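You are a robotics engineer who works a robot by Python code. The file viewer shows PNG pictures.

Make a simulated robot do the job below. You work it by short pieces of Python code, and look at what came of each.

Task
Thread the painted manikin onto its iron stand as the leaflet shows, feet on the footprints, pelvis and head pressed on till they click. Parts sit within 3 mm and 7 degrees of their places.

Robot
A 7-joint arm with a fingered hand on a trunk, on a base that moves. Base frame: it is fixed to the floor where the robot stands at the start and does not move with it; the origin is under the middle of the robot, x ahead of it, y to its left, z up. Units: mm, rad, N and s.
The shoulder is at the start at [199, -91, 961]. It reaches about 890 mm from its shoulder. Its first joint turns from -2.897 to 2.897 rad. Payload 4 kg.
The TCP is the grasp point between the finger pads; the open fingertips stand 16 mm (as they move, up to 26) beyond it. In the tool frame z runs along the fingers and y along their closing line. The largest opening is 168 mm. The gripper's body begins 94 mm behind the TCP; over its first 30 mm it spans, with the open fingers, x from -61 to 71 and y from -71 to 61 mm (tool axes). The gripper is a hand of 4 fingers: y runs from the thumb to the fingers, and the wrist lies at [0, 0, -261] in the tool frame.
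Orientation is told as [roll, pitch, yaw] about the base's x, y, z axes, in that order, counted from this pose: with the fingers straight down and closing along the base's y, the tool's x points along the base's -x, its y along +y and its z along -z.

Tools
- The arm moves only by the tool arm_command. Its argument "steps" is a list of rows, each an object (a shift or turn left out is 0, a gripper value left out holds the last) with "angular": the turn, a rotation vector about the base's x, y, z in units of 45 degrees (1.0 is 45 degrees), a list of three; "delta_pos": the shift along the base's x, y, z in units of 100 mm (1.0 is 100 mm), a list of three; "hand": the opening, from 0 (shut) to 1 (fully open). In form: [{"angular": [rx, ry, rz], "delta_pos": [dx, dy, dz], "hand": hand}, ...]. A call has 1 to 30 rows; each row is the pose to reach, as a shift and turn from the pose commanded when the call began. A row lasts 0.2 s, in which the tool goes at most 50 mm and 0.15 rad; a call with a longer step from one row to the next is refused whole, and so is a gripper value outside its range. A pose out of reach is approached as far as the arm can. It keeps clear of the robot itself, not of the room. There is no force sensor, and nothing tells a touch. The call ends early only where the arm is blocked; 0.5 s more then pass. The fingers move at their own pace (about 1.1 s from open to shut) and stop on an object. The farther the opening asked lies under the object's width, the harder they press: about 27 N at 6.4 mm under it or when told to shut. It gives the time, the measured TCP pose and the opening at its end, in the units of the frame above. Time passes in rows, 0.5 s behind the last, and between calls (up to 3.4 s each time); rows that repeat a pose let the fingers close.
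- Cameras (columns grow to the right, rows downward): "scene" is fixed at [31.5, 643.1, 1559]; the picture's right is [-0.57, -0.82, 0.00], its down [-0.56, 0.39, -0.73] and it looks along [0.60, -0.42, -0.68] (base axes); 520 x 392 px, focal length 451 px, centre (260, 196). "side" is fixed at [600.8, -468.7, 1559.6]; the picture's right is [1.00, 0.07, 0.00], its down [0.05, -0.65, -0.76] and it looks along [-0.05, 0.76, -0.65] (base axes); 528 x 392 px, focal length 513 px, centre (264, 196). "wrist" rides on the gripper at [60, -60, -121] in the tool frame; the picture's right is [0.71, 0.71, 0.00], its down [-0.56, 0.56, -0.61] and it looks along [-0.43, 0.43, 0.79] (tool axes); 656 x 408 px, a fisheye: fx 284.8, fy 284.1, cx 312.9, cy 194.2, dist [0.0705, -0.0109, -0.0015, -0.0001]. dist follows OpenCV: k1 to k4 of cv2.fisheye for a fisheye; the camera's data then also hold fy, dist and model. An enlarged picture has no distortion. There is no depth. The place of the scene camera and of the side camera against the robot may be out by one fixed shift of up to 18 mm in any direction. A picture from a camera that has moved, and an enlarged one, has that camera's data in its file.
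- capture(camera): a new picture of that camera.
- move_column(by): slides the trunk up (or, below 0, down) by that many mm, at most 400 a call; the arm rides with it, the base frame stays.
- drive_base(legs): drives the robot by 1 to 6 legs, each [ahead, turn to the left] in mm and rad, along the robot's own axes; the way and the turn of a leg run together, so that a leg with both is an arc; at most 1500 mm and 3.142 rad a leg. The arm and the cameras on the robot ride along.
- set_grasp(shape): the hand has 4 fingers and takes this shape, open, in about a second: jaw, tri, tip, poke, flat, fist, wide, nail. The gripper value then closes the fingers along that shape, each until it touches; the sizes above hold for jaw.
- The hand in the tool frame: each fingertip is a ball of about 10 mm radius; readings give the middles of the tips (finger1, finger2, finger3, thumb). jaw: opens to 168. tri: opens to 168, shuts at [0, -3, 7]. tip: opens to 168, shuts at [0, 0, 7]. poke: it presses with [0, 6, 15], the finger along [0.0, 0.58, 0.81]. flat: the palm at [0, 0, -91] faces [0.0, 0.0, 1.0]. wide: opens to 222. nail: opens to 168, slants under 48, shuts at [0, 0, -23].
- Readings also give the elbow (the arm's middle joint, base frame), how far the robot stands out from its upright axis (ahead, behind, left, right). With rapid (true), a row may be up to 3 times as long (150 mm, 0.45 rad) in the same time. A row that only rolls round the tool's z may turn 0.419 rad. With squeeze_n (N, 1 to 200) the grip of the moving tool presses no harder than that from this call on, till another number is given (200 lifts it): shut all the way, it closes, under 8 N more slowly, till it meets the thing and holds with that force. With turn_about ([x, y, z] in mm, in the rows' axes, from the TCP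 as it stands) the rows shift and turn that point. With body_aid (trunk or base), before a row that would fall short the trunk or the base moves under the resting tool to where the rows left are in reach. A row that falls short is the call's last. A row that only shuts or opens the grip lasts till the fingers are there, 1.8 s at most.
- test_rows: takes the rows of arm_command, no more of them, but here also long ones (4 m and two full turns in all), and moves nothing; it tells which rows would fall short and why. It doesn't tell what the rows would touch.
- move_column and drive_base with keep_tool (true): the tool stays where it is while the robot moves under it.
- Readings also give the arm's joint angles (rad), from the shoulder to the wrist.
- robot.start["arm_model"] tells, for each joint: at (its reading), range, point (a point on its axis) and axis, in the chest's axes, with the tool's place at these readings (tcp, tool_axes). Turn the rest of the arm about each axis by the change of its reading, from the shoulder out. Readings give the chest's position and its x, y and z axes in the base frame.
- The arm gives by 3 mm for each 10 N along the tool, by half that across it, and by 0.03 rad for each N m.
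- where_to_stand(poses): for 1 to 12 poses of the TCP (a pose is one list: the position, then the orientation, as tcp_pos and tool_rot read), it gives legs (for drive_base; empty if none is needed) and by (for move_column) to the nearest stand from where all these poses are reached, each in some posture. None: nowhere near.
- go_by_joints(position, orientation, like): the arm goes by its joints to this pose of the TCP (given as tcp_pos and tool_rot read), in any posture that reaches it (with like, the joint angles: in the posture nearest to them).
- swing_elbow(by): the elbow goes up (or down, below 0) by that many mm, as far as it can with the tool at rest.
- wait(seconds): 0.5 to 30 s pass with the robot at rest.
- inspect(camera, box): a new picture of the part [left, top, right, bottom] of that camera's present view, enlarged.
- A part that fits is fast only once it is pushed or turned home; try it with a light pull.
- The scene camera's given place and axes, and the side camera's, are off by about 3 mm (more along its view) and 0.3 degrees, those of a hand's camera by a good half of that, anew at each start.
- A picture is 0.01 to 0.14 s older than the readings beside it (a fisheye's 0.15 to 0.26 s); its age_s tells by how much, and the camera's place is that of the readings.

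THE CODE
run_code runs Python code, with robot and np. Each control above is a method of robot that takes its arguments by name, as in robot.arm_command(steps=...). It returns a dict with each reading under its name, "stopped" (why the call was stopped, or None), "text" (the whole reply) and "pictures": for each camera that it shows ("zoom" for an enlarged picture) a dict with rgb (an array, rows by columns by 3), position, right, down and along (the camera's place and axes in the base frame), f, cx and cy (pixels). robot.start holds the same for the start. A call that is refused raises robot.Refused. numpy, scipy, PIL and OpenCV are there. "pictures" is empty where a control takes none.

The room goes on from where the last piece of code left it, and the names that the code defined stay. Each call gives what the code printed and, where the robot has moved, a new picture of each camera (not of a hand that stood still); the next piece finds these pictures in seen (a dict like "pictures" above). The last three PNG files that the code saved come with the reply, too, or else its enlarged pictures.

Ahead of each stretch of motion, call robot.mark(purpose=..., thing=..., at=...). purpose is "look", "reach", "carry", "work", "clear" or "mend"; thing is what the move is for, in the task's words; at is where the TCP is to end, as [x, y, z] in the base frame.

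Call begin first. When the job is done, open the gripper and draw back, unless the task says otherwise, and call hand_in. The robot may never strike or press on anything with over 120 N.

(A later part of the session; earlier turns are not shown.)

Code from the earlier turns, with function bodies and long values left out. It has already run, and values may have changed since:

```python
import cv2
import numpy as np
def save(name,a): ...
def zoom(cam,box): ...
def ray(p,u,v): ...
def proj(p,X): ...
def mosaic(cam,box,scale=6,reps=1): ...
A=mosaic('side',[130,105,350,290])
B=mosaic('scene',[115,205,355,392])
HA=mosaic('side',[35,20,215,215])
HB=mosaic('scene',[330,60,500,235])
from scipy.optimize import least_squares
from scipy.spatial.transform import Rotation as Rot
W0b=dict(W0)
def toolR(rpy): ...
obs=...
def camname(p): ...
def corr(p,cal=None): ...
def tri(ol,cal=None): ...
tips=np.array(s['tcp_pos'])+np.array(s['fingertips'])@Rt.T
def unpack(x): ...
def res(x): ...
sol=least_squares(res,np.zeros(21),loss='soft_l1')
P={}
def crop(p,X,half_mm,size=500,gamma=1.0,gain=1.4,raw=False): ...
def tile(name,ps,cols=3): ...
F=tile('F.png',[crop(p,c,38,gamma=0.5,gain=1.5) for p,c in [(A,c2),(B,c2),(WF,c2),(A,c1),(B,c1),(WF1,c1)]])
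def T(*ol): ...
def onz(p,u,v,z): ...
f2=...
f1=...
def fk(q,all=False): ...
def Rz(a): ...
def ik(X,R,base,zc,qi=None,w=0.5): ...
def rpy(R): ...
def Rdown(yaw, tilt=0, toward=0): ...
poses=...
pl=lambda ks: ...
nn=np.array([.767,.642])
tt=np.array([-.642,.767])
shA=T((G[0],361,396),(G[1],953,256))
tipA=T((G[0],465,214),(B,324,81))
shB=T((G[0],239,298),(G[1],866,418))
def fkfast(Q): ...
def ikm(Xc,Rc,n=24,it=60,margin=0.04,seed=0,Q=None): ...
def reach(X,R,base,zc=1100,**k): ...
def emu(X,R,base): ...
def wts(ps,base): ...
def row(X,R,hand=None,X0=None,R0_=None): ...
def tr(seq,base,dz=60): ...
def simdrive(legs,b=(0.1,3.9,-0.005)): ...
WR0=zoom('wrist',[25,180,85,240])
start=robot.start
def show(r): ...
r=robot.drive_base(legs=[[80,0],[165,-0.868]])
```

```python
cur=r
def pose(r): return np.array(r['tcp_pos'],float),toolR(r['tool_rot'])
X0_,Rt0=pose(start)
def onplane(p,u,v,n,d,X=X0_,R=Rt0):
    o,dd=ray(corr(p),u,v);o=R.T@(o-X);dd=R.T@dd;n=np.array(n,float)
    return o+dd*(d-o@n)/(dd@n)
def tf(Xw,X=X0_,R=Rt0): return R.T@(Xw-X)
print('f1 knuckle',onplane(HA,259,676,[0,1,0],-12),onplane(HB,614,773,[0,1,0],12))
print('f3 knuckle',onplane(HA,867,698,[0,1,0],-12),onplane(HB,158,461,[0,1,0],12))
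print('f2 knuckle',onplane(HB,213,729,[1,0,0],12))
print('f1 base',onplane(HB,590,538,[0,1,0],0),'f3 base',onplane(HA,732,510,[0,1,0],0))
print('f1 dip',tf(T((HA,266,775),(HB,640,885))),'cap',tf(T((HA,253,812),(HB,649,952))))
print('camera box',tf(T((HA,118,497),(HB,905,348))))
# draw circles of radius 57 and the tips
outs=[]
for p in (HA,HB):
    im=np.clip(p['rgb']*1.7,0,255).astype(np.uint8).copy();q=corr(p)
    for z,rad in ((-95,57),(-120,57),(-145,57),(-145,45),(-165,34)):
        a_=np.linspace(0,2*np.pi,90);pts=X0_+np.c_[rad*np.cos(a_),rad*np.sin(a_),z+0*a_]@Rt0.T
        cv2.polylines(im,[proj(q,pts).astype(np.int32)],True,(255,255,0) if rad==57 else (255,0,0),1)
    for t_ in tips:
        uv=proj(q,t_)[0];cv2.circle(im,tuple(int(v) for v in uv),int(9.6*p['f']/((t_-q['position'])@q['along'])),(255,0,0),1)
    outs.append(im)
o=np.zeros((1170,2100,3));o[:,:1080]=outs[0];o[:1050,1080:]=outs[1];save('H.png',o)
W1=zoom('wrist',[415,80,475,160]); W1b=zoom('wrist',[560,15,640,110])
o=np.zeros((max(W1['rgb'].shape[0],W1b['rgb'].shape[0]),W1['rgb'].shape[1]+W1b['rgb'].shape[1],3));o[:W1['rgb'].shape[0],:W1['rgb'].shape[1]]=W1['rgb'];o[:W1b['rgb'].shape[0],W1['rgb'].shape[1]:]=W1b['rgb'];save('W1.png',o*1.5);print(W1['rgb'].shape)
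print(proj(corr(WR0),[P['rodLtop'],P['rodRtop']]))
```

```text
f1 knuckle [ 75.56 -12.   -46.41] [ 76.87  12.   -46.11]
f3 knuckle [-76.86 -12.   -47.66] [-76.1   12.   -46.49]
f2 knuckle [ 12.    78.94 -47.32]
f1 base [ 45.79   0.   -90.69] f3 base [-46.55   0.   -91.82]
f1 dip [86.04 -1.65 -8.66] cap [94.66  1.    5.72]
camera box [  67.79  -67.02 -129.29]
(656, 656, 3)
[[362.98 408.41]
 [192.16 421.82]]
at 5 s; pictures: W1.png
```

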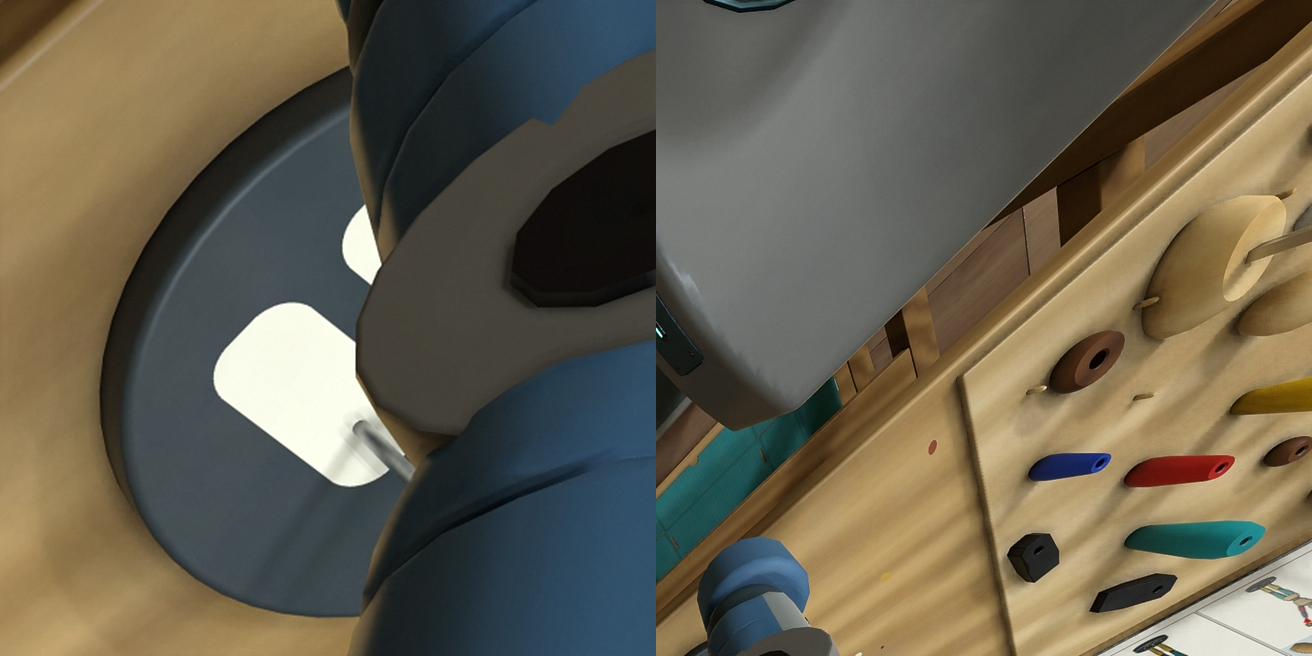

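View /workdir/runs/start0/H.png

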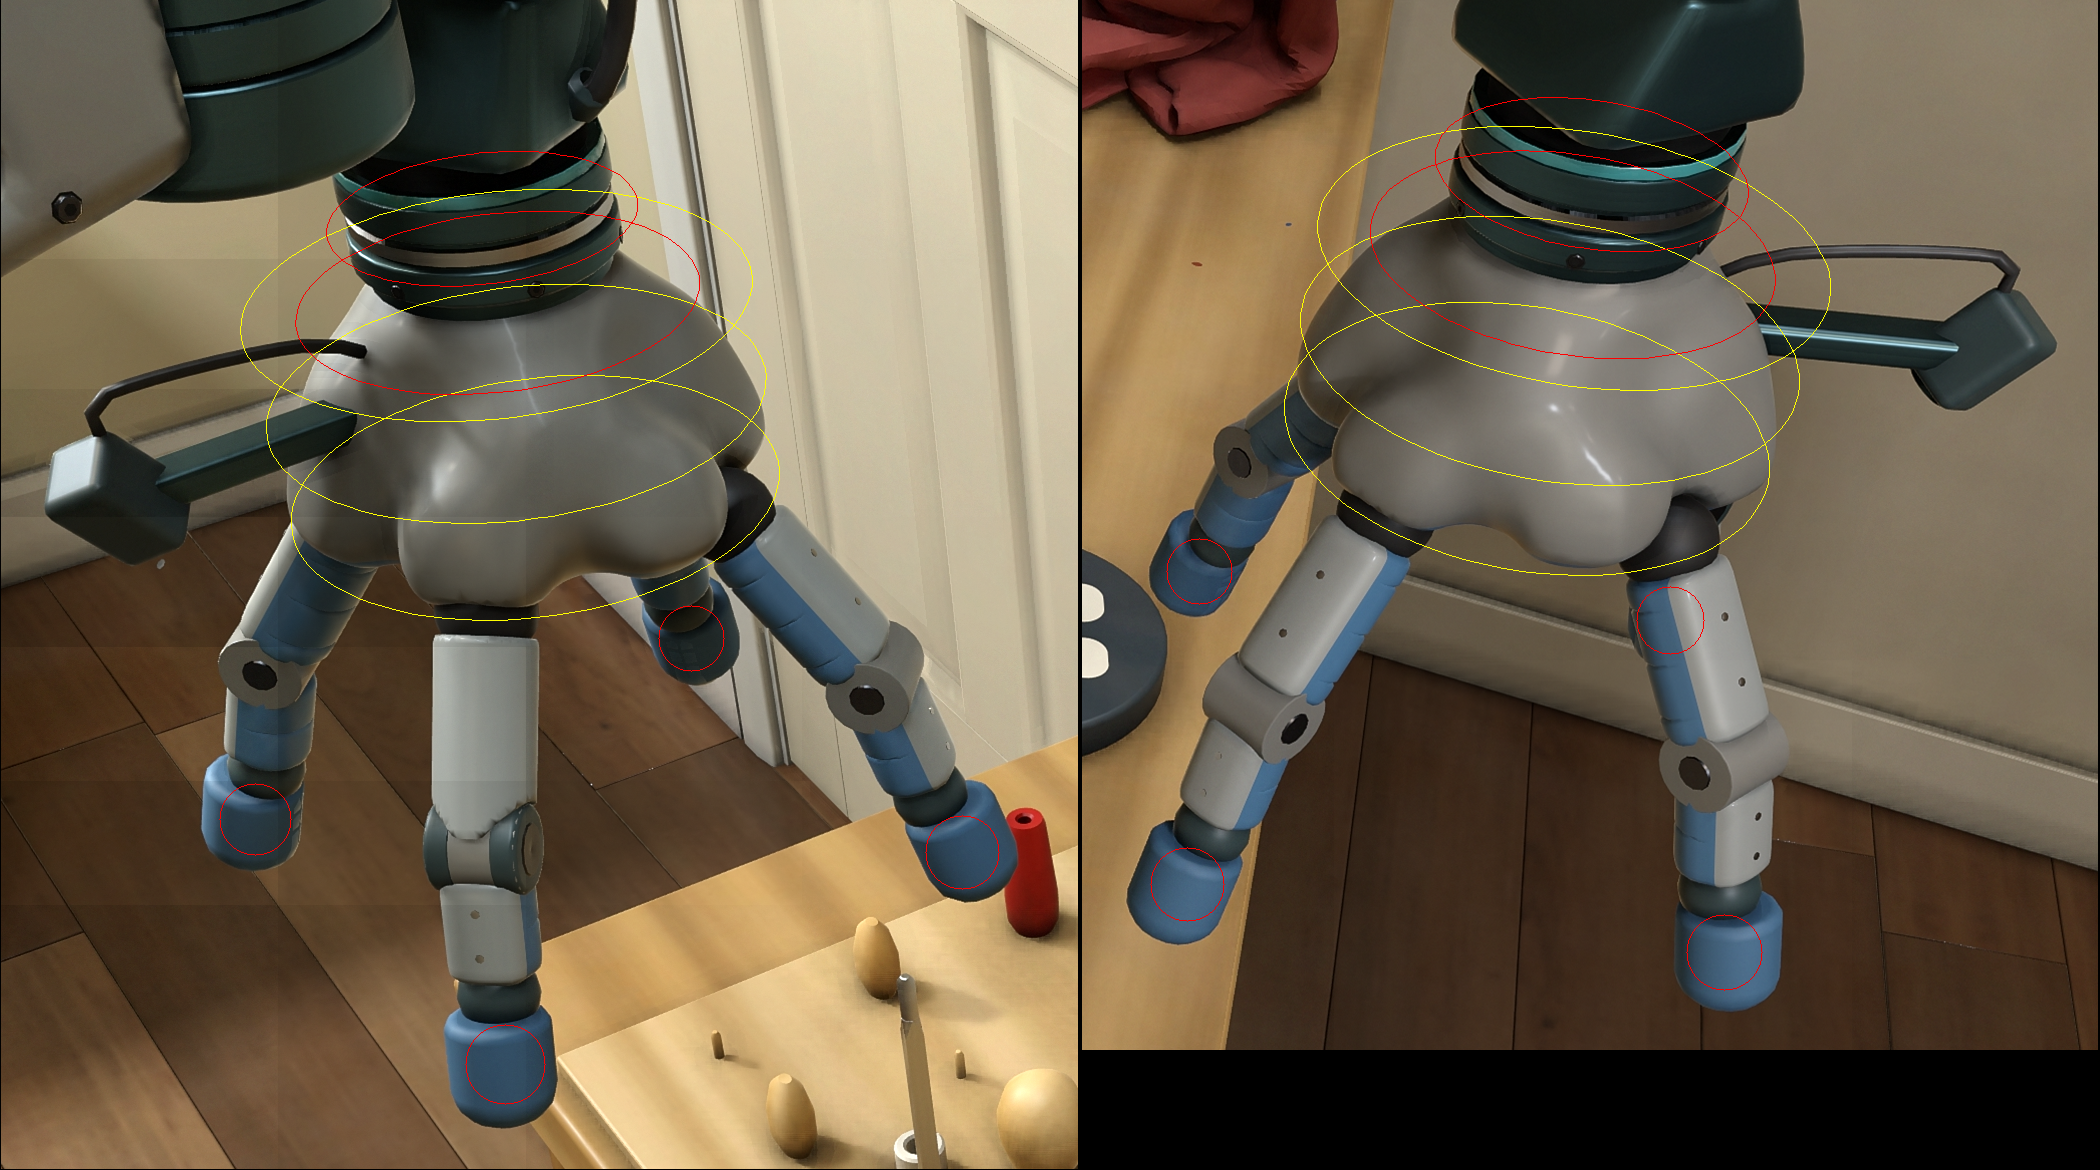

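```python
from scipy.spatial.transform import Slerp
ZB=802.0
# ---------- scene model: name -> list of (a,b,r) capsules
def vcaps(xy,prof): return [(np.r_[xy[:2],ZB+z0],np.r_[xy[:2],ZB+z1],r_) for z0,z1,r_ in prof]
OB={}
for k in ('teal1','teal2'): OB[k]=vcaps(P[k],[(10,40,12),(45,58,14)])
for k in ('yel1','yel2'): OB[k]=vcaps(P[k],[(8,40,9.5),(45,56,11)])
for k in ('red1','red2'): OB[k]=vcaps(P[k],[(9,20,10),(25,46,8)])
for k in ('blue1','blue2'): OB[k]=vcaps(P[k],[(9,18,9),(22,41,7)])
for k in ('knee1','knee2'): OB[k]=vcaps(P[k],[(7,7.1,9.5)])
for k in ('hand1','hand2'): OB[k]=vcaps(P[k],[(9,25,9)])
OB['neck']=vcaps(P['neck'],[(6,7,9.5)]);OB['waist']=vcaps(P['waist'],[(5,6,16)])
P['head']=T((A,472,612),(B,964,540),(W0b,634,585));print('head',P['head']);OB['head']=vcaps(P['head'],[(16,26,16)])
pd=np.array([np.cos(.45),np.sin(.45),0])
OB['pelvis']=[(np.r_[P['spine'][:2],ZB+14]-pd*15,np.r_[P['spine'][:2],ZB+14]+pd*15,20),(np.r_[P['spine'][:2],ZB],P['spine']-[0,0,2],4.5)]
cd=(shA-shB)*[1,1,0];cd/=np.linalg.norm(cd);tipB=tipA-2*cd*((tipA-P['chest'])@cd)
OB['chest']=[(P['chest']-cd*14-[0,0,17],P['chest']+cd*14-[0,0,17],19),(P['chest']-[0,0,50],P['chest']-[0,0,20],22),(shA,tipA,2),(shB,tipB,2),(shA-[0,0,4],shA,11),(shB-[0,0,4],shB,11)]
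OB['rodL']=[(P['rodLbot'],P['rodLtop']-[0,0,2],2)];OB['rodR']=[(P['rodRbot'],P['rodRtop']-[0,0,2],2)]
for i in range(1,5): OB['peg%d'%i]=vcaps(P['peg%d'%i],[(0,11,2)])
OB['peg5']=vcaps(onz(A,397,843,ZB),[(0,11,2)]);OB['peg6']=vcaps(onz(B,1169,630,ZB),[(0,11,2)])
for k,f,h in (('foot1',f1,-74.57),('foot2',f2,52.04)):
    u_=Rz(h)[:,0];OB[k]=[(np.r_[f['hole'][:2],ZB+4]-u_*3,np.r_[f['hole'][:2],ZB+1]+u_*28,11)]
l0,l1,l2=np.array([764.9,360.8,798]),np.array([496.5,683,798]),np.array([876.9,452.8,1060.6])
OB['leaflet']=[(l0+(l2-l0)*s_,l1+(l2-l0)*s_,3) for s_ in np.linspace(0,1,25)]
def knuckle(r_,z_=7):
    b=np.array([46,-91.]);t_=np.array([r_,z_]);d=t_-b;D=np.linalg.norm(d);a_=(54**2-56.7**2+D*D)/(2*D);h=np.sqrt(max(54**2-a_*a_,0));u_=d/D
    return b,b+u_*a_+np.array([u_[1],-u_[0]])*h,t_
def handsph(width):
    b,k,t_=knuckle(width/2+9.6);S=[]
    for ux,uy in ((1,0),(0,1),(-1,0),(0,-1)):
        for p0,p1 in ((b,k),(k,t_)):
            for s_ in np.linspace(0,1,9):
                p=p0+(p1-p0)*s_;S.append([p[0]*ux,p[0]*uy,p[1],10.5 if p[1]<0 else 9.7])
    for z in (-99,-110,-124,-138):
        for rad,n_ in ((50,36),(40,28),(30,20),(20,14),(10,7),(0,1)):
            if z!=-99 and rad<50: continue
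            for a_ in np.arange(n_)*2*np.pi/n_: S.append([rad*np.cos(a_),rad*np.sin(a_),z,8])
    S+= [[66,-66,-128,19],[48,-48,-135,8],[0,0,-165,36],[0,0,-200,45],[0,0,-260,65]]
    return np.array(S)
def clear(X,R,width,skip=(),extra=None):
    S=handsph(width)
    if extra is not None: S=np.vstack([S,extra])
    p=X+S[:,:3]@R.T;out={}
    for k,cs in OB.items():
        if k in skip: continue
        m=1e9
        for a_,b_,r_ in cs:
            d=b_-a_;s_=np.clip((p-a_)@d/(d@d),0,1);m=min(m,(np.linalg.norm(p-a_-s_[:,None]*d,axis=1)-r_-S[:,3]).min())
        out[k]=m
    out['board']=(p[:,2]-S[:,3]).min()-ZB
    return out
def path(wps,start_=None,acc=14.):
    # wps: (X,R,width or None,blend,vmax mm/row); returns poses per row
    X,R=start_[:2] if start_ else pose(cur); w=start_[2] if start_ else WID
    K=[(np.array(X,float),R,w,0,45)]
    for p in wps: K.append((np.array(p[0],float),p[1] if p[1] is not None else K[-1][1],p[2] if p[2] is not None else K[-1][2],p[3],p[4]))
    pts=[];par=[];vm=[]
    n=len(K);Ls=[np.linalg.norm(K[i+1][0]-K[i][0]) for i in range(n-1)]
    fa=[0]+[min(K[i][3]/max(Ls[i],1e-6),.5 if i<n-2 else .9) for i in range(1,n-1)]
    fb=[min(K[i+1][3]/max(Ls[i],1e-6),.5 if i>0 else .9) for i in range(n-2)]+[0]
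    for i in range(n-1):
        for s_ in np.linspace(fa[i],1-fb[i],80):
            pts.append(K[i][0]+(K[i+1][0]-K[i][0])*s_);par.append(i+s_);vm.append(K[i+1][4])
        if i<n-2:
            a_=pts[-1];b_=K[i+1][0];c_=b_+(K[i+2][0]-b_)*fa[i+1];pa=par[-1];pc_=i+1+fa[i+1]
            for s_ in np.linspace(0,1,40)[1:-1]:
                pts.append((1-s_)**2*a_+2*s_*(1-s_)*b_+s_*s_*c_);par.append((1-s_)**2*pa+2*s_*(1-s_)*(i+1)+s_*s_*pc_);vm.append(min(max(K[i+1][4],K[i+2][4]),np.sqrt(acc*2*max(K[i+1][3],1))))
    pts=np.array(pts);par=np.clip(par,0,n-1);sl=Slerp(np.arange(n),Rot.from_matrix([k[1] for k in K]));Rs=sl(par)
    ds=np.maximum(np.linalg.norm(np.diff(pts,axis=0),axis=1),(Rs[1:]*Rs[:-1].inv()).magnitude()*45/0.14)+1e-6
    v=np.array(vm,float);v[0]=v[-1]=1.5
    for i in range(1,len(v)): v[i]=min(v[i],np.sqrt(v[i-1]**2+2*acc*ds[i-1]))
    for i in range(len(v)-2,-1,-1): v[i]=min(v[i],np.sqrt(v[i+1]**2+2*acc*ds[i]))
    tm=np.r_[0,np.cumsum(ds/((v[1:]+v[:-1])/2))];N=max(int(np.ceil(tm[-1])),1);ts=np.arange(1,N+1)*tm[-1]/N
    pp=np.clip(np.interp(ts,tm,par),0,n-1)
    return [(np.array([np.interp(t_,tm,pts[:,j]) for j in range(3)]),sl(p_).as_matrix(),np.interp(p_,np.arange(n),[k[2] for k in K])) for t_,p_ in zip(ts,pp)]
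def mkrows(pa,ref=None):
    X,R=ref or pose(cur); return [row(x,r_,np.clip(w/168,0,1),X,R) for x,r_,w in pa]
def check(pa,skip=(),extra=None,width=None,thr=25):
    m={}
    for i in range(len(pa)):
        for s_ in ((.25,.5,.75,1) if i else (1,)):
            x=pa[i][0]*s_+pa[i-1][0]*(1-s_)
            for k,v in clear(x,pa[i][1],width or pa[i][2],skip,extra).items():
                if v<m.get(k,(1e9,))[0]: m[k]=(round(v,1),i)
    print(len(pa),'rows; clearances',{k:v for k,v in sorted(m.items(),key=lambda kv:kv[1]) if v[0]<thr})
    t_=robot.test_rows(steps=mkrows(pa[-30:] if len(pa)>30 else pa))['text'].split('\n')[0];print(t_);return t_.startswith('every')
LOG=[]
def go(pa,ref=None,**kw):
    global cur,WID,CMD
    ref=ref or pose(cur)
    for i in range(0,len(pa),30):
        ch=pa[i:i+30];cur=robot.arm_command(steps=mkrows(ch,ref),**kw);ref=ch[-1][:2];CMD=ref;WID=ch[-1][2];LOG.append({k:v for k,v in cur.items() if k!='pictures'})
        if cur['stopped']: print('STOPPED',cur['text']);break
    X,R=pose(cur)
    print('t',cur['time_s'],'tcp',X,'err',X-ref[0],np.degrees(Rot.from_matrix(R@ref[1].T).as_rotvec()),'w',cur['width'],cur['fingertips'],'q',cur['joint angles'],'chest',cur['chest position'])
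    return cur
WID=168.
g2=np.r_[f2['hole'][:2],0]+Rz(52.04)[:,0]*13.5;g2[2]=ZB+17.5;Rg2=Rdown(52.04-135)
pa=path([([590,200,1090],Rdown(-75),70,110,45),(g2+[0,0,75],Rg2,51,0,45)])
check(pa)
print({k:round(v,1) for k,v in clear(g2,Rg2,51).items() if v<25})
```

```text
head [432.53 335.21 824.79]
18 rows; clearances {}
every row is in reach
{'teal2': np.float64(3.0), 'blue2': np.float64(20.3), 'foot2': np.float64(6.3), 'board': np.float64(0.8)}
at 5 s; pictures: scene, wrist, side
```

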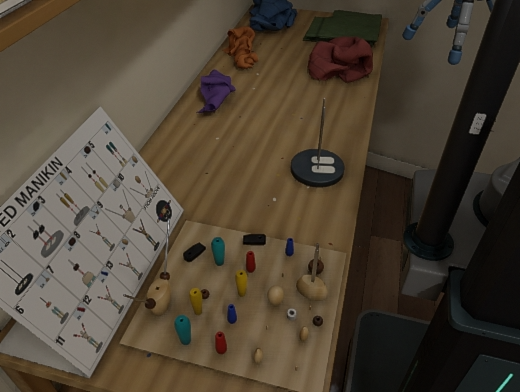

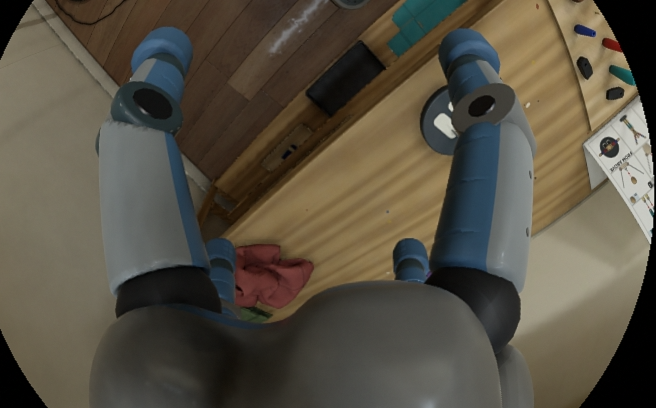

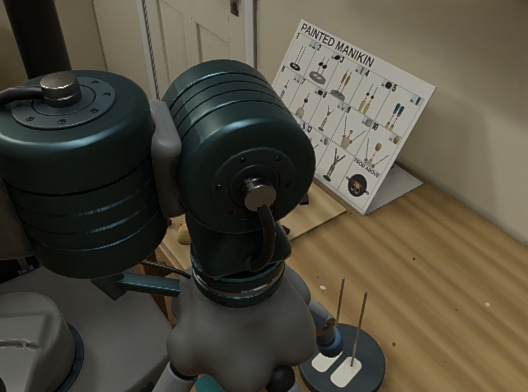

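```python
pa=path([([590,200,1070],Rdown(-75),70,110,45),(g2+[0,0,50],Rg2,51,0,45)])
print(robot.test_rows(steps=[row(g2,Rg2,None,*pose(cur)),row([640,150,1050],Rdown(6),None,*pose(cur)),row([706,-23,1030],Rdown(95.7),None,*pose(cur)),row([706,-23,915],Rdown(95.7),None,*pose(cur))])['text'])
if check(pa):
    robot.mark(purpose='reach',thing='foot',at=[float(v) for v in g2])
    go(pa)
```

```text
every row is in reach
fingertips at the last pose, as now bent (base frame): [[714.0, -116.0, 908.0], [613.0, -33.0, 909.0], [696.0, 69.0, 909.0], [798.0, -14.0, 908.0]]
18 rows; clearances {}
every row is in reach
t 8.8 tcp [584.8 279.  870.1] err [-0.02 -2.17  0.6 ] [-0.38 -0.22 -0.  ] w 53.0 [[34.9, 0.4, 5.9], [0.3, 35.1, 5.7], [-35.9, 0.1, 5.7], [-0.4, -35.0, 5.8]] q [-0.136, -1.916, 1.475, 0.073, -0.199, 1.597, 1.234] chest [221.2, -67.5, 1099.1]
at 9 s; pictures: scene, wrist, side
```

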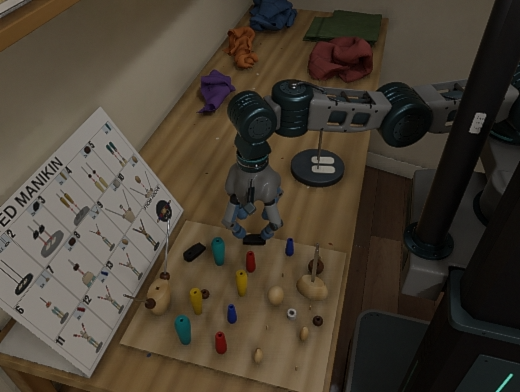

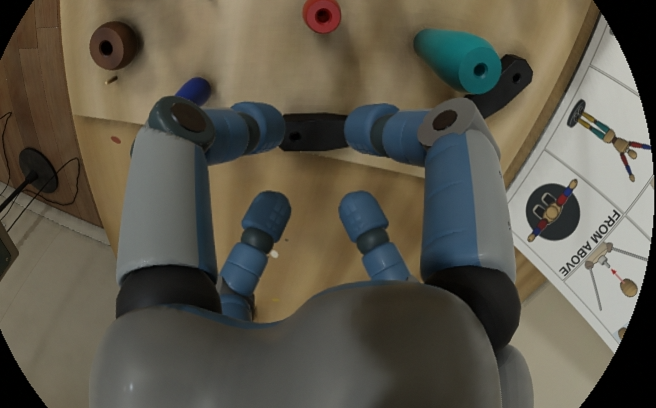

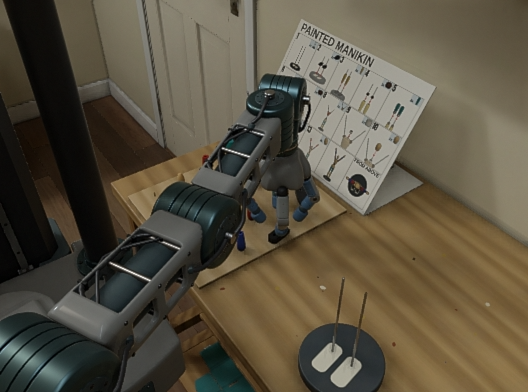

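```python
print('lamp',onz(seen['wrist'],37,170,15))
def cap(cam): return robot.capture(camera=cam)['pictures'][cam]
def look(cam,X,half,size=500,gamma=1.,gain=None):
    gain=gain or {'side':1.4,'scene':1.7,'wrist':1.4}[cam]
    p=cap(cam) if cam=='wrist' else robot.start['pictures'][cam]
    q=corr(p);uv=proj(q,X)[0];d=np.linalg.norm(np.array(X)-q['position'])
    H,W=p['rgb'].shape[:2]
    if cam=='wrist': h=half*p['f']/d*1.15
    else: h=half*p['f']/((np.array(X)-q['position'])@q['along'])
    h=max(h,6)
    box=[int(max(uv[0]-h,0)),int(max(uv[1]-h,0)),int(min(uv[0]+h+1,W)),int(min(uv[1]+h+1,H))]
    return crop(zoom(cam,box),X,half,size,gamma,gain)
Xc,Rc=pose(cur)
V1=tile('V.png',[look('wrist',P['teal2'],20),look('wrist',P['red2'],20),look('wrist',P['waist'],20),look('wrist',f2['hole'],20,gamma=.6),look('wrist',f1['hole'],20,gamma=.6),look('wrist',P['spotR'],20)])
V2=tile('V2.png',[look('side',Xc+[0,0,55],110,900),look('scene',Xc+[0,0,55],110,900)],2)
```

```text
lamp [   66.   -1229.86    15.  ]
at 9 s; pictures: V.png, V2.png
```

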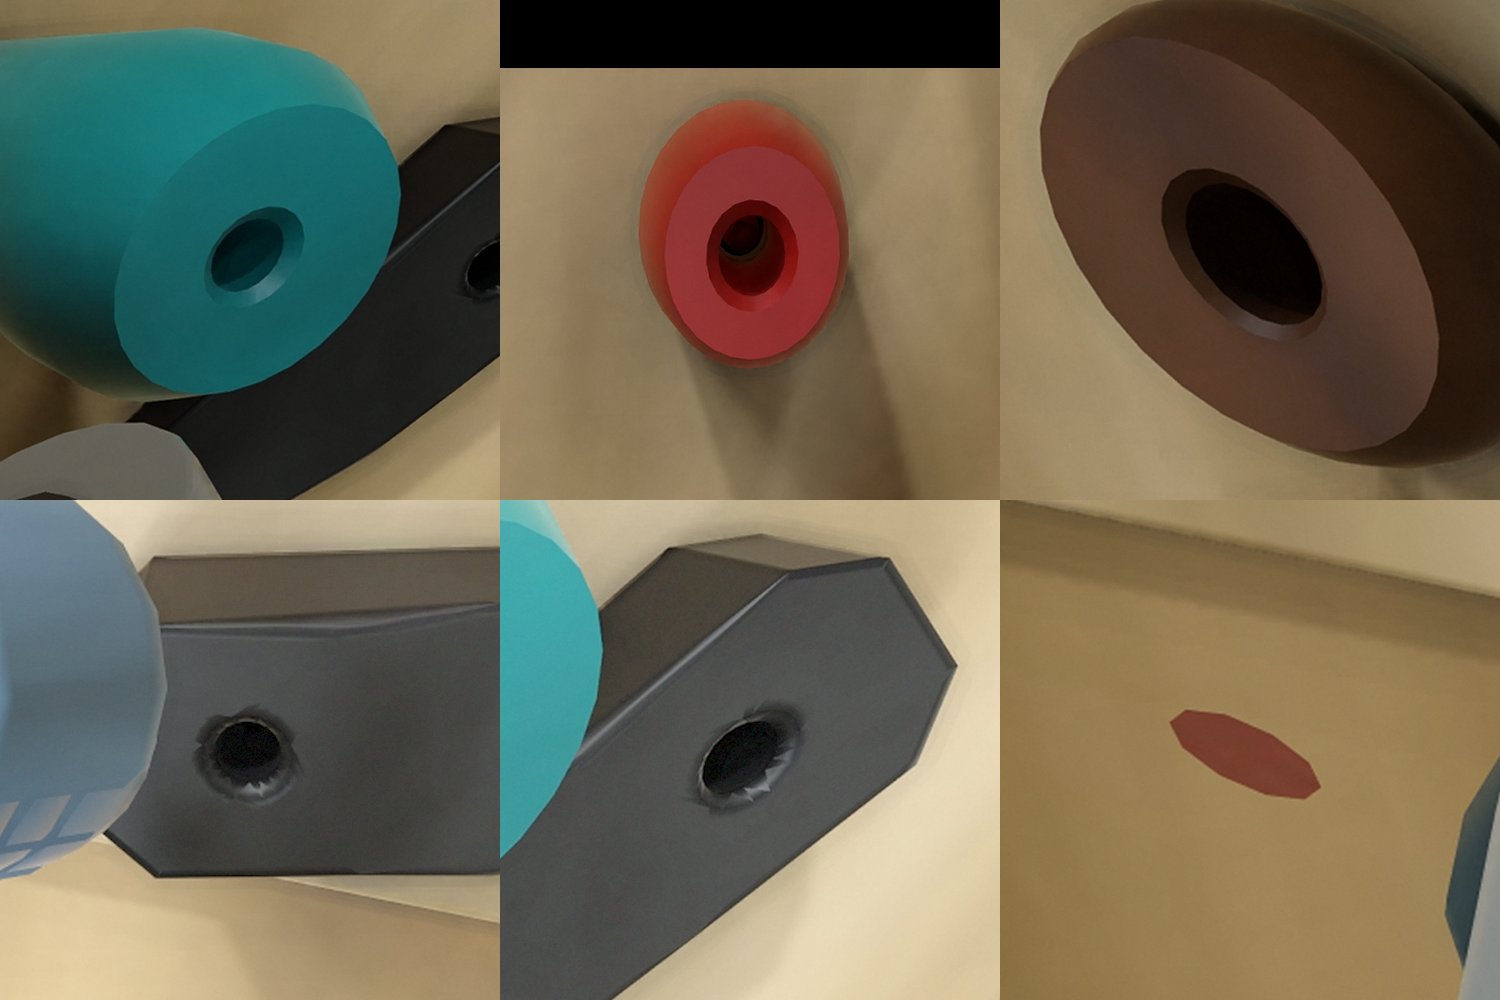

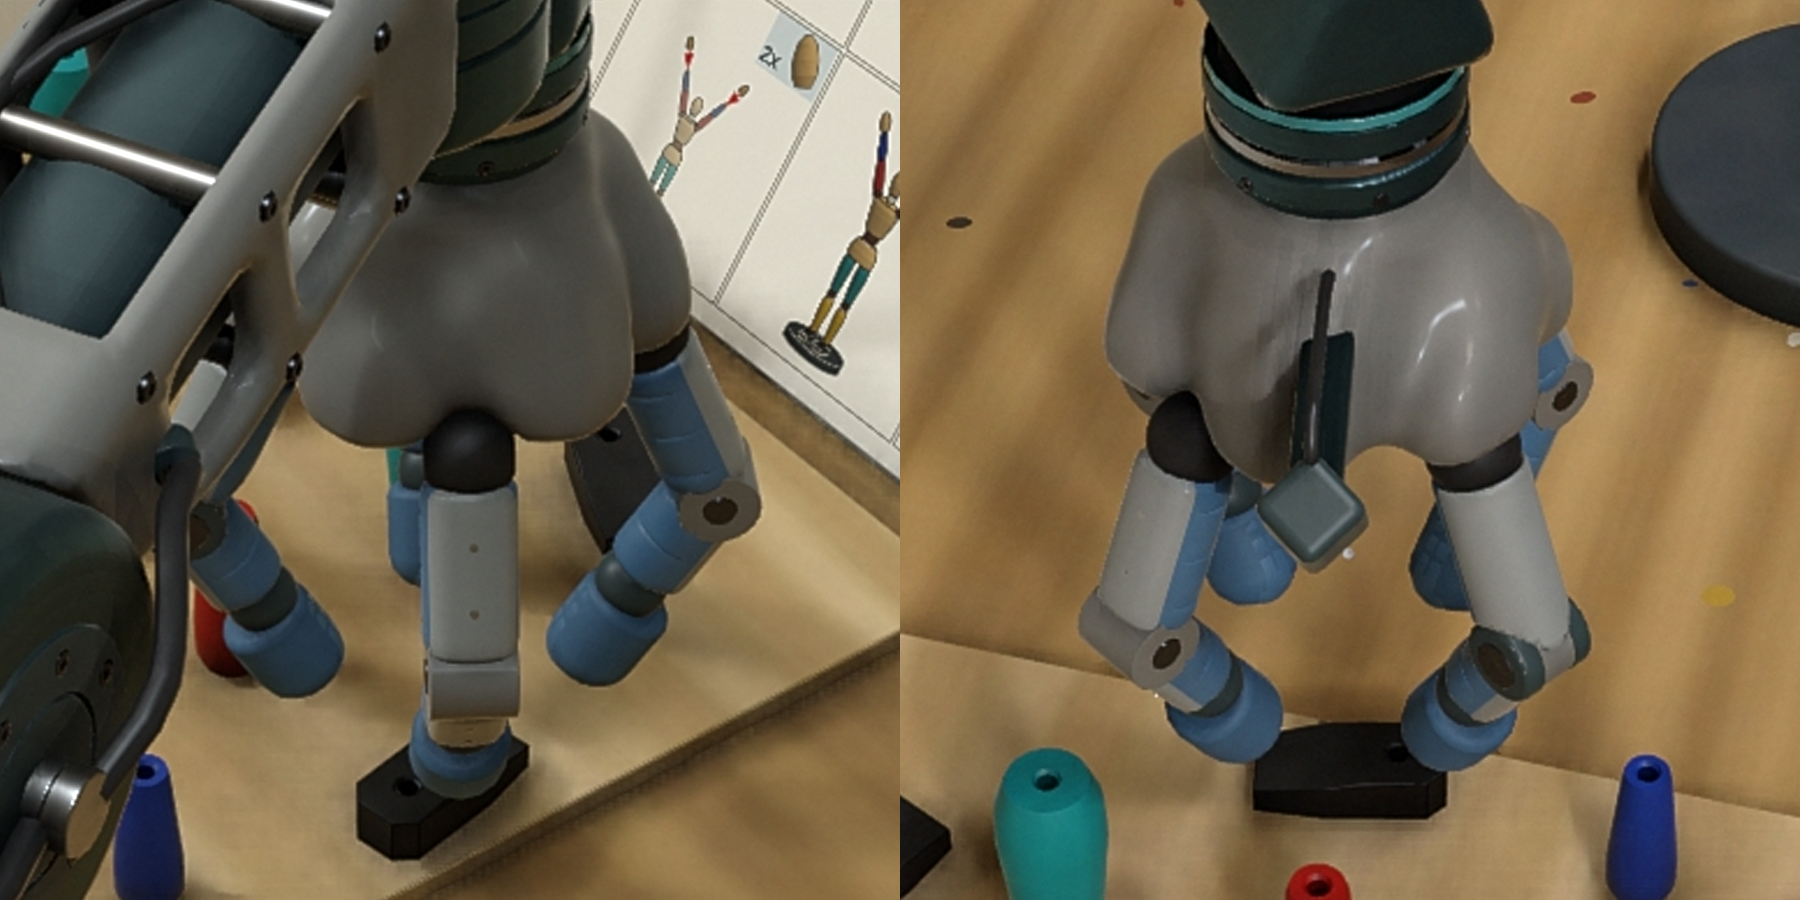

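```python
obs['teal2'].append((V1[0],255,256));obs['red2'].append((V1[1],752,254));obs['waist'].append((V1[2],1245,254));obs['spotR'].append((V1[5],1245,754))
obs['foot2']=[(F[0],195,267),(F[1],833,229),(F[2],1227,210),(V1[3],248,756)];obs['foot1']=[(F[3],255,672),(F[4],676,761),(V1[4],749,758)]
obs['rodLtop'].append((WR0,361,408));obs['rodRtop'].append((WR0,189,421));obs['rodRbot'].append((W1,358,427))
Wf=zoom('wrist',[150,85,480,245]);save('Wf.png',cv2.resize(Wf['rgb'],None,fx=2,fy=2,interpolation=cv2.INTER_CUBIC)*1.5)
Wf2=dict(Wf);Wf2['f']*=2;Wf2['cx']*=2;Wf2['cy']*=2
print('knuckles',onplane(V2[0],716,510,[1,0,0],-12,Xc,Rc),onplane(V2[1],1166,653,[0,1,0],-12,Xc,Rc),onplane(V2[1],1494,660,[1,0,0],12,Xc,Rc),onplane(V2[1],1569,397,[1,0,0],-12,Xc,Rc),knuckle(35,5.8))
print(proj(corr(Wf2),Xc+np.array(cur['fingertips'])@Rc.T))
```

```text
knuckles [-12.    64.81 -42.7 ] [ 68.75 -12.   -42.1 ] [ 12.   -64.68 -40.33] [ -12.    -62.76 -108.92] (array([ 46., -91.]), array([ 66.78, -41.16]), array([35. ,  5.8]))
[[830.77 578.81]
 [796.43 847.38]
 [495.43 850.05]
 [464.8  577.22]]
at 9 s; pictures: Wf.png
```

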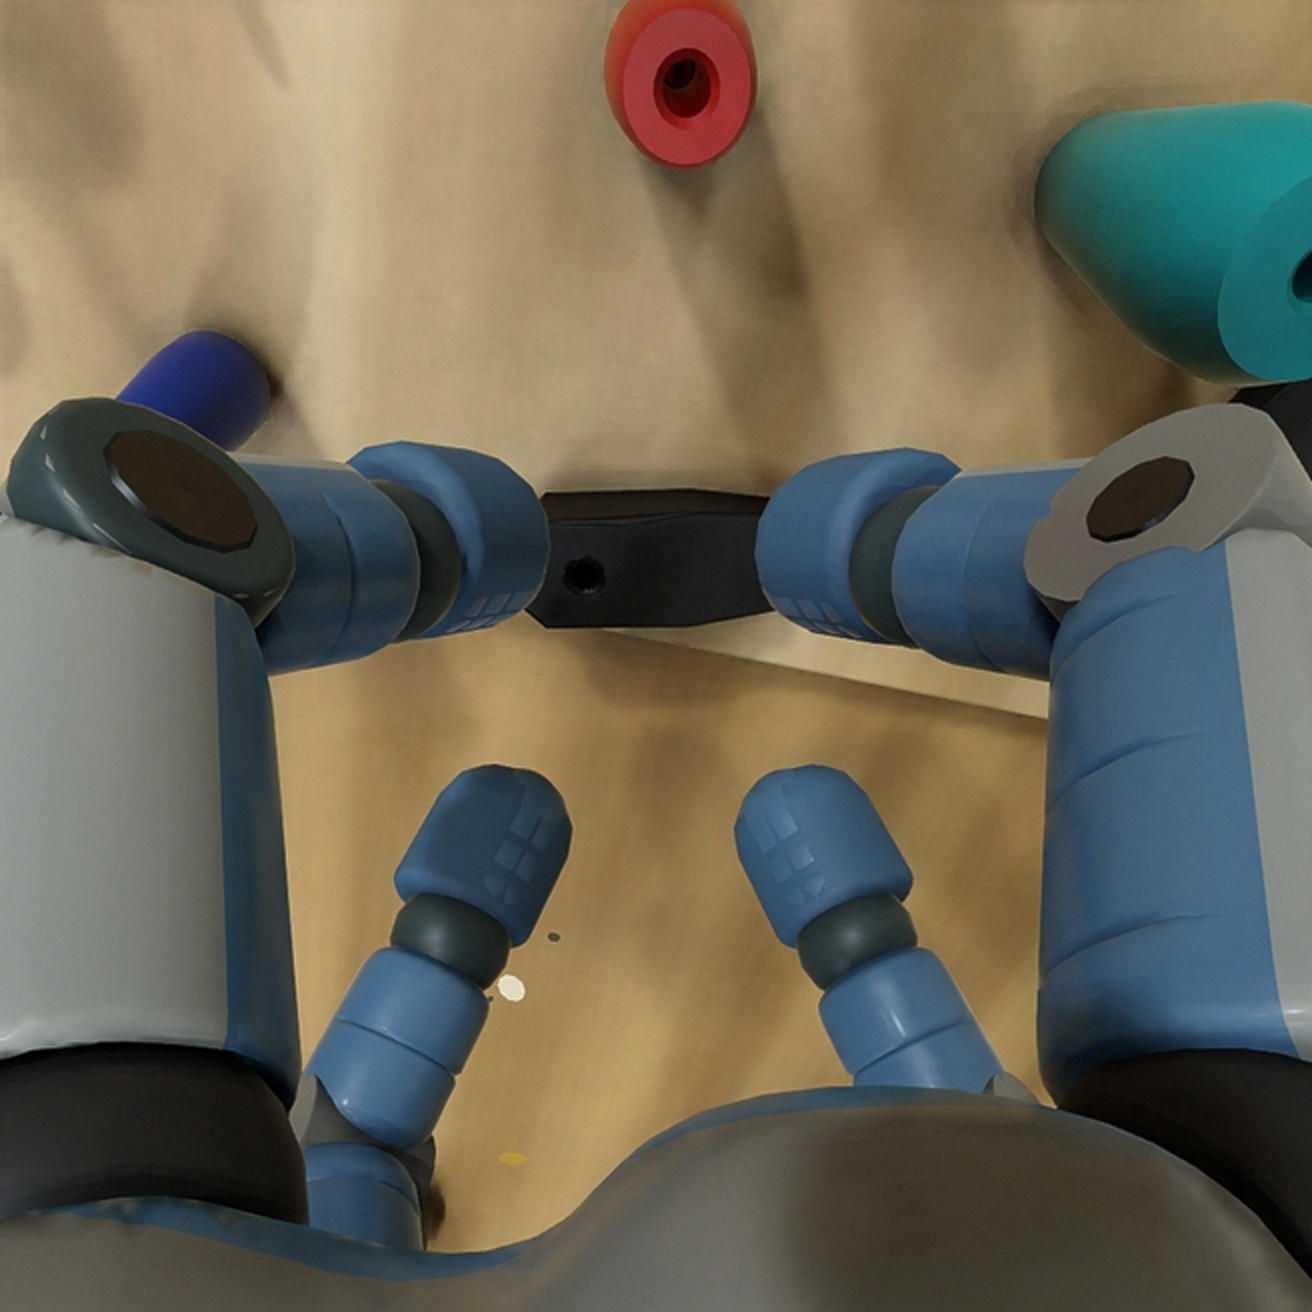

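```python
FD=np.array([[1,0],[0,1],[-1,0],[0,-1.]])
ST=[start,dict(cur)]
capobs=[(0,3,HA,501,1066),(0,0,HA,253,812),(0,2,HA,961,843),(0,0,HB,649,952),(0,1,HB,105,885),(0,2,HB,118,563),
 (1,1,V2[0],607,630),(1,3,V2[0],284,638),(1,0,V2[1],1226,712),(1,3,V2[1],1459,722),(1,2,Wf2,486,848),(1,1,Wf2,823,845)]
knobs=[(0,0,[0,-1],HA,259,676),(0,0,[0,1],HB,614,773),(0,2,[0,-1],HA,867,698),(0,2,[0,1],HB,158,461),(0,1,[1,0],HB,213,729),
 (1,1,[-1,0],V2[0],716,510),(1,0,[0,-1],V2[1],1166,653),(1,3,[1,0],V2[1],1494,660),(1,3,[1,0],Wf2,182,490),(1,0,[0,-1],Wf2,1141,499)]
def res2(x):
    cal=unpack(x);r=[]
    for k,ol in obs.items(): r.append(tri(ol,cal)[1]/0.25)
    dcap,hw,hwt=x[21:24];kn=x[24:28].reshape(2,2)
    for si,fi,p,u,v in capobs:
        X,R=pose(ST[si]);t_=np.array(ST[si]['fingertips'][fi]);k=np.r_[FD[fi]*kn[si,0],kn[si,1]];e=(t_-k)/np.linalg.norm(t_-k)
        o,d=ray(corr(p,cal),u,v);r.append(np.cross(X+R@(t_-e*dcap)-o,d)/1.0)
    for si,fi,sd,p,u,v in knobs:
        X,R=pose(ST[si]);k=np.r_[FD[fi]*kn[si,0]+np.array(sd)*(hwt if fi==3 else hw),kn[si,1]]
        o,d=ray(corr(p,cal),u,v);r.append(np.cross(X+R@k-o,d)/0.6)
    r.append(x[:21]/np.array([3,3,3,.3,.3,.3]*2+[1.7]*3+[.17]*3+[10]*3));r.append((x[21:24]-[3,12,13])/3)
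    return np.concatenate(r)
sol2=least_squares(res2,np.r_[sol.x,3,12,13,76,-46,66,-41],loss='soft_l1');CAL=unpack(sol2.x);print(CAL,sol2.x[21:])
Pold=dict(P)
for k,ol in obs.items():
    X,r_=tri(ol);P[k]=X
    if k in('foot1','foot2','teal2','red2','rodLtop','rodRtop','rodLbot','rodRbot','waist','chest','spotR'):print(k,X,X-Pold[k],round(np.abs(r_).max(),2))
print(sol2.fun[-24-66:-24].reshape(-1,3).T)
```

```text
{'side': array([ 6.57,  4.11, -2.2 ,  0.13,  0.02, -0.05]), 'scene': array([ 6.06,  2.88, -0.18, -0.03, -0.05,  0.16]), 'wrist': array([-1.61,  2.02, -1.47,  0.24,  0.04, -0.07])} [  6.43  10.66  11.45  76.48 -52.01  65.75 -46.76]
teal2 [576.9  372.99 879.51] [-0.23 -0.86  6.68] 0.16
red2 [524.44 329.76 861.67] [-0.2  -0.84  6.71] 0.15
waist [447.64 219.55 827.39] [-0.1  -0.77  6.96] 0.22
foot1 [625.82 416.78 823.73] [-0.09 -1.05  6.28] 0.06
foot2 [576.21 269.74 823.58] [-0.15 -0.73  6.45] 0.1
chest [547.92 520.08 871.82] [-0.31 -1.18  6.73] 0.07
rodLtop [ 684.65   12.46 1003.18] [-0.12 -0.43  6.25] 0.18
rodRtop [ 714.31  -11.47 1003.05] [-0.16 -0.45  6.23] 0.12
rodLbot [685.59  11.95 820.4 ] [-0.25 -0.38  6.6 ] 0.1
rodRbot [715.37 -12.46 820.03] [-0.04 -0.59  6.5 ] 0.44
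spotR [486.49 142.63 801.96] [-0.16 -0.56  6.81] 0.19
[[-1.58  1.65  1.99 -1.26  0.81 -2.   -0.54  0.38  2.87  1.04  0.79  1.81 -0.78  0.17  0.71 -0.19  0.09  0.63  1.15 -0.36 -0.02 -0.08]
 [ 0.35  1.92 -0.58  1.35 -0.36 -3.01 -1.96  2.01  1.45  3.57  1.31  0.65 -0.69 -0.08  0.08 -0.29  0.05  0.92  0.38 -1.23  0.4   0.73]
 [ 1.21  1.36 -1.4  -1.96  0.84  1.27 -2.15  2.12  1.57 -1.15 -0.5   1.32 -0.41  0.19 -0.16  0.14  0.02  1.1   0.77  0.43 -0.26  0.06]]
at 9 s; pictures: none, as the robot has not moved
```

```python
Wc=Xc+Rc@[0,0,-261]
ps=[look('scene',Wc,75,600,gamma=.7),look('side',Wc,75,600,gamma=.7),crop(start['pictures']['scene'],X0_+Rt0@[0,0,-261],75,600,gamma=.7,gain=1.7)]
def armpts(r):
    x,R,p,ax=fkfast(np.array([r['joint angles']]));Cx=np.array(r['chest axes']).T;c_=np.array(r['chest position'])
    return c_+Cx@x[0],c_+p[0]@Cx.T,ax[0]@Cx.T
for p,st in zip(ps,(cur,cur,start)):
    x,pp,ax=armpts(st);X,R=pose(st);w=X+R@[0,0,-261];print(x-X,pp[5]-w,ax[5])
    im=p['rgb'].astype(np.uint8).copy()
    for s_ in range(-60,61,10):
        uv=proj(corr(p),w+ax[5]*s_)[0];cv2.circle(im,(int(uv[0]),int(uv[1])),2,(255,0,0) if s_ else (255,255,0),-1)
    p['rgb']=im
V3=tile('V.png',ps)
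```

```text
[1.45 0.16 0.09] [ 1.56 -0.32 -0.1 ] [-0.98  0.21 -0.  ]
[1.45 0.16 0.09] [ 1.56 -0.32 -0.1 ] [-0.98  0.21 -0.  ]
[ 0.89  0.69 -0.85] [ 0.94  0.52 -1.05] [-0.97  0.25  0.  ]
at 9 s; pictures: V.png
```

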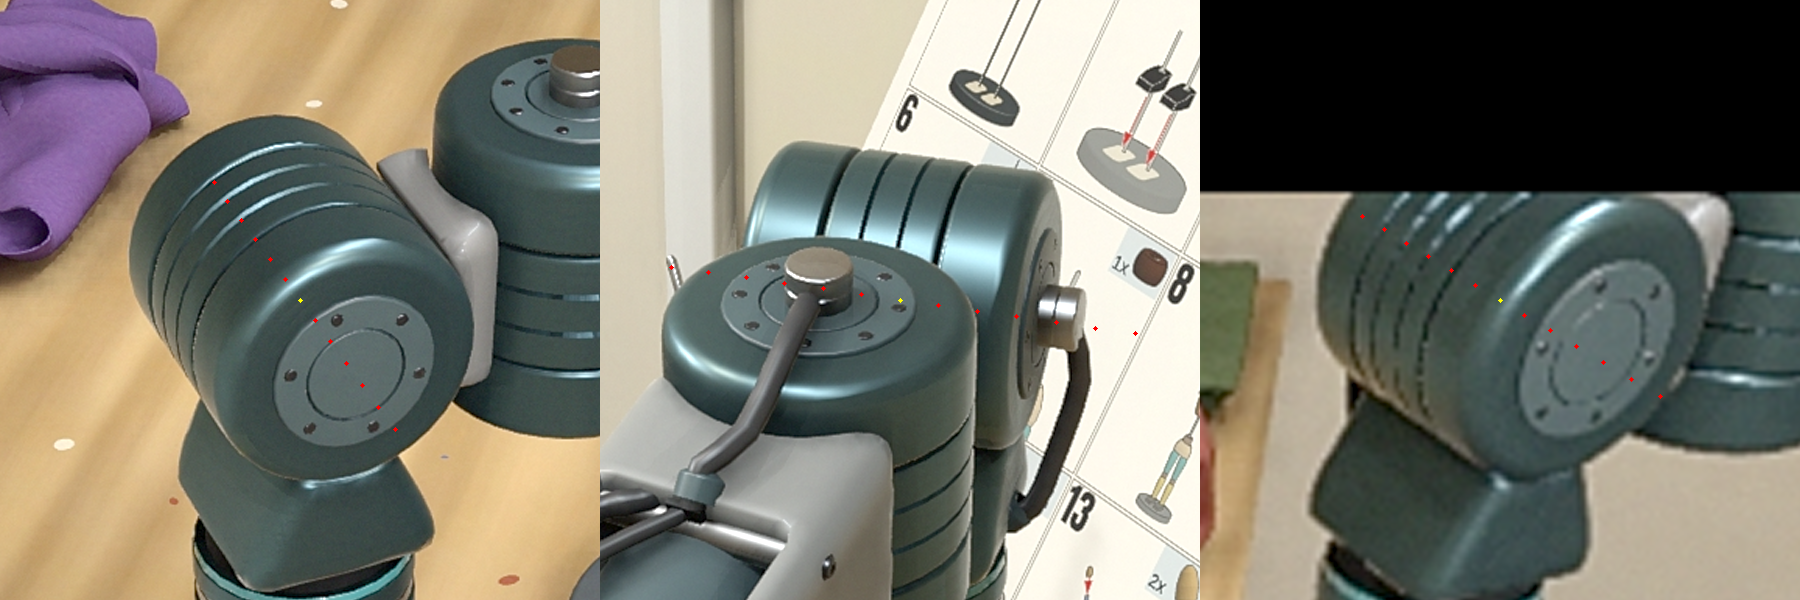

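```python
hubobs=[(1,V3[0],355,374,0),(1,V3[1],1072,316,1),(0,V3[2],1597,348,0)]
HAX=[armpts(s_)[2][5] for s_ in ST]
def res3(x):
    cal=unpack(x);r=[res2(x[:28])]
    r[0][-24-66:-24-30]*=0.5
    for si,p,u,v,j in hubobs:
        X,R=pose(ST[si]);o,d=ray(corr(p,cal),u,v);r.append(np.cross(X+R@[0,0,-261]+HAX[si]*x[28+j]-o,d)/0.6)
    return np.concatenate(r)
sol3=least_squares(res3,np.r_[sol2.x,36,-44],loss='soft_l1');CAL=unpack(sol3.x);print(CAL,sol3.x[21:],sol3.fun[-9:])
for k,ol in obs.items():
    X,r_=tri(ol);P[k]=X
    if k in('foot1','foot2','teal2','red2','rodLtop','rodRtop','rodLbot','rodRbot','waist','chest','spotR','bc1','bc2'):print(k,X,X-Pold[k],round(np.abs(r_).max(),2))
```

```text
{'side': array([ 6.57,  3.88, -4.08,  0.13,  0.02, -0.06]), 'scene': array([ 5.87,  2.7 , -1.83, -0.05, -0.07,  0.17]), 'wrist': array([-1.56,  0.62,  0.11,  0.22,  0.04, -0.07])} [  4.82  10.69  11.58  76.44 -50.02  65.79 -44.76  36.78 -43.77] [ 1.05  0.66  0.71  0.61 -0.04 -0.04 -0.49 -0.34  0.09]
teal2 [576.86 373.08 877.41] [-0.26 -0.77  4.57] 0.17
red2 [524.39 329.83 859.55] [-0.25 -0.76  4.59] 0.16
waist [447.58 219.59 825.23] [-0.16 -0.73  4.8 ] 0.21
foot1 [625.81 416.9  821.59] [-0.1  -0.93  4.14] 0.06
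foot2 [576.19 269.8  821.44] [-0.17 -0.66  4.31] 0.1
chest [547.87 520.21 869.72] [-0.35 -1.06  4.63] 0.08
bc1 [727.86 371.6  807.18] [-0.53 -0.7   4.48] 0.35
bc2 [443.94 137.07 806.59] [-0.04 -0.54  4.62] 0.24
rodLtop [ 684.67   12.45 1001.06] [-0.1  -0.44  4.12] 0.19
rodRtop [ 714.35  -11.49 1000.91] [-0.12 -0.47  4.1 ] 0.13
rodLbot [685.63  11.97 818.17] [-0.22 -0.36  4.37] 0.1
rodRbot [715.39 -12.39 817.82] [-0.02 -0.52  4.29] 0.42
spotR [486.44 142.64 799.79] [-0.2  -0.55  4.64] 0.18
at 9 s; pictures: none, as the robot has not moved
```

```python
dP=np.array([-0.2,-0.7,4.5]);ZB=806.5
for k in OB: OB[k]=[(a_+dP,b_+dP,r_) for a_,b_,r_ in OB[k]]
P['head']=T((A,472,612),(B,964,540),(W0b,634,585))
g2=P['foot2']+Rz(52.04)[:,0]*13.5;g2[2]=822.7
pa=path([(g2,Rg2,51,0,14)],acc=7)
check(pa)
robot.mark(purpose='reach',thing='foot',at=[float(v) for v in g2])
go(pa)
```

```text
5 rows; clearances {'board': (np.float64(-0.5), 4), 'teal2': (np.float64(3.0), 4), 'foot2': (np.float64(5.9), 4), 'blue2': (np.float64(19.9), 4)}
every row is in reach
t 10.5 tcp [583.3 282.3 825.2] err [-1.19  1.85  2.5 ] [0.39 0.11 0.4 ] w 53.4 [[34.9, 0.4, 5.9], [0.3, 35.1, 5.7], [-35.9, 0.1, 5.7], [-0.4, -35.0, 5.8]] q [-0.129, -1.943, 1.58, 0.03, -0.072, 1.525, 1.122] chest [221.0, -67.6, 1099.1]
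at 10 s; pictures: scene, wrist, side
```

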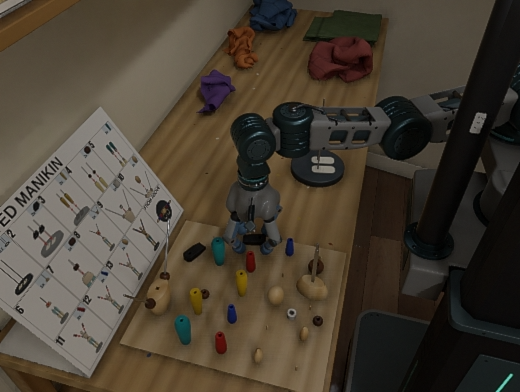

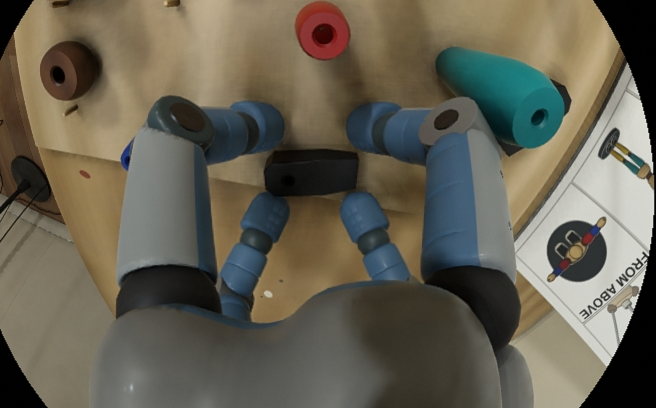

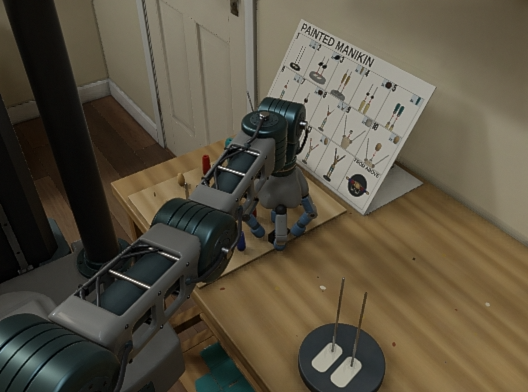

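```python
def camM(p):
    M=np.array([p['right'],p['down'],p['along']]).T;U,_,Vt=np.linalg.svd(M);return U@Vt
w0=start['pictures']['wrist'];MT=Rt0.T@camM(w0);print(MT,Rt0.T@(w0['position']-X0_))
rt=np.array([1,1,0])/np.sqrt(2);al=np.array([-MT[1,2]/2+MT[0,2]/2,MT[1,2]/2-MT[0,2]/2,MT[2,2]]);al/=np.linalg.norm(al);MT=np.array([rt,np.cross(al,rt),al]).T;CT=np.array([60,-60,-121.])
CT=Rt0.T@(w0['position']-X0_)
def wpose(p):
    R=camM(p)@MT.T;return p['position']-R@CT,R
def now(): return wpose(cap('wrist'))
for p in (Wf,V1[0],seen['wrist'],cap('wrist')):
    X,R=wpose(p);print(X,np.degrees(rpy(R)))
print(Xc,np.degrees(rpy(Rc)),g2)
print(robot.capture(camera='wrist')['text'])
```

```text
[[ 0.71 -0.56 -0.43]
 [ 0.71  0.56  0.44]
 [-0.   -0.61  0.79]] [  59.14  -60.68 -121.14]
[584.84 280.76 869.73] [  0.15  -0.39 -82.79]
[584.84 280.76 869.73] [  0.15  -0.39 -82.79]
[582.42 285.41 825.93] [  0.06   0.48 -82.67]
[582.42 285.41 825.93] [  0.06   0.48 -82.67]
[584.8 279.  870.1] [  0.17  -0.4  -82.96] [584.49 280.45 822.7 ]
taken
at 10 s; pictures: none, as the robot has not moved
```

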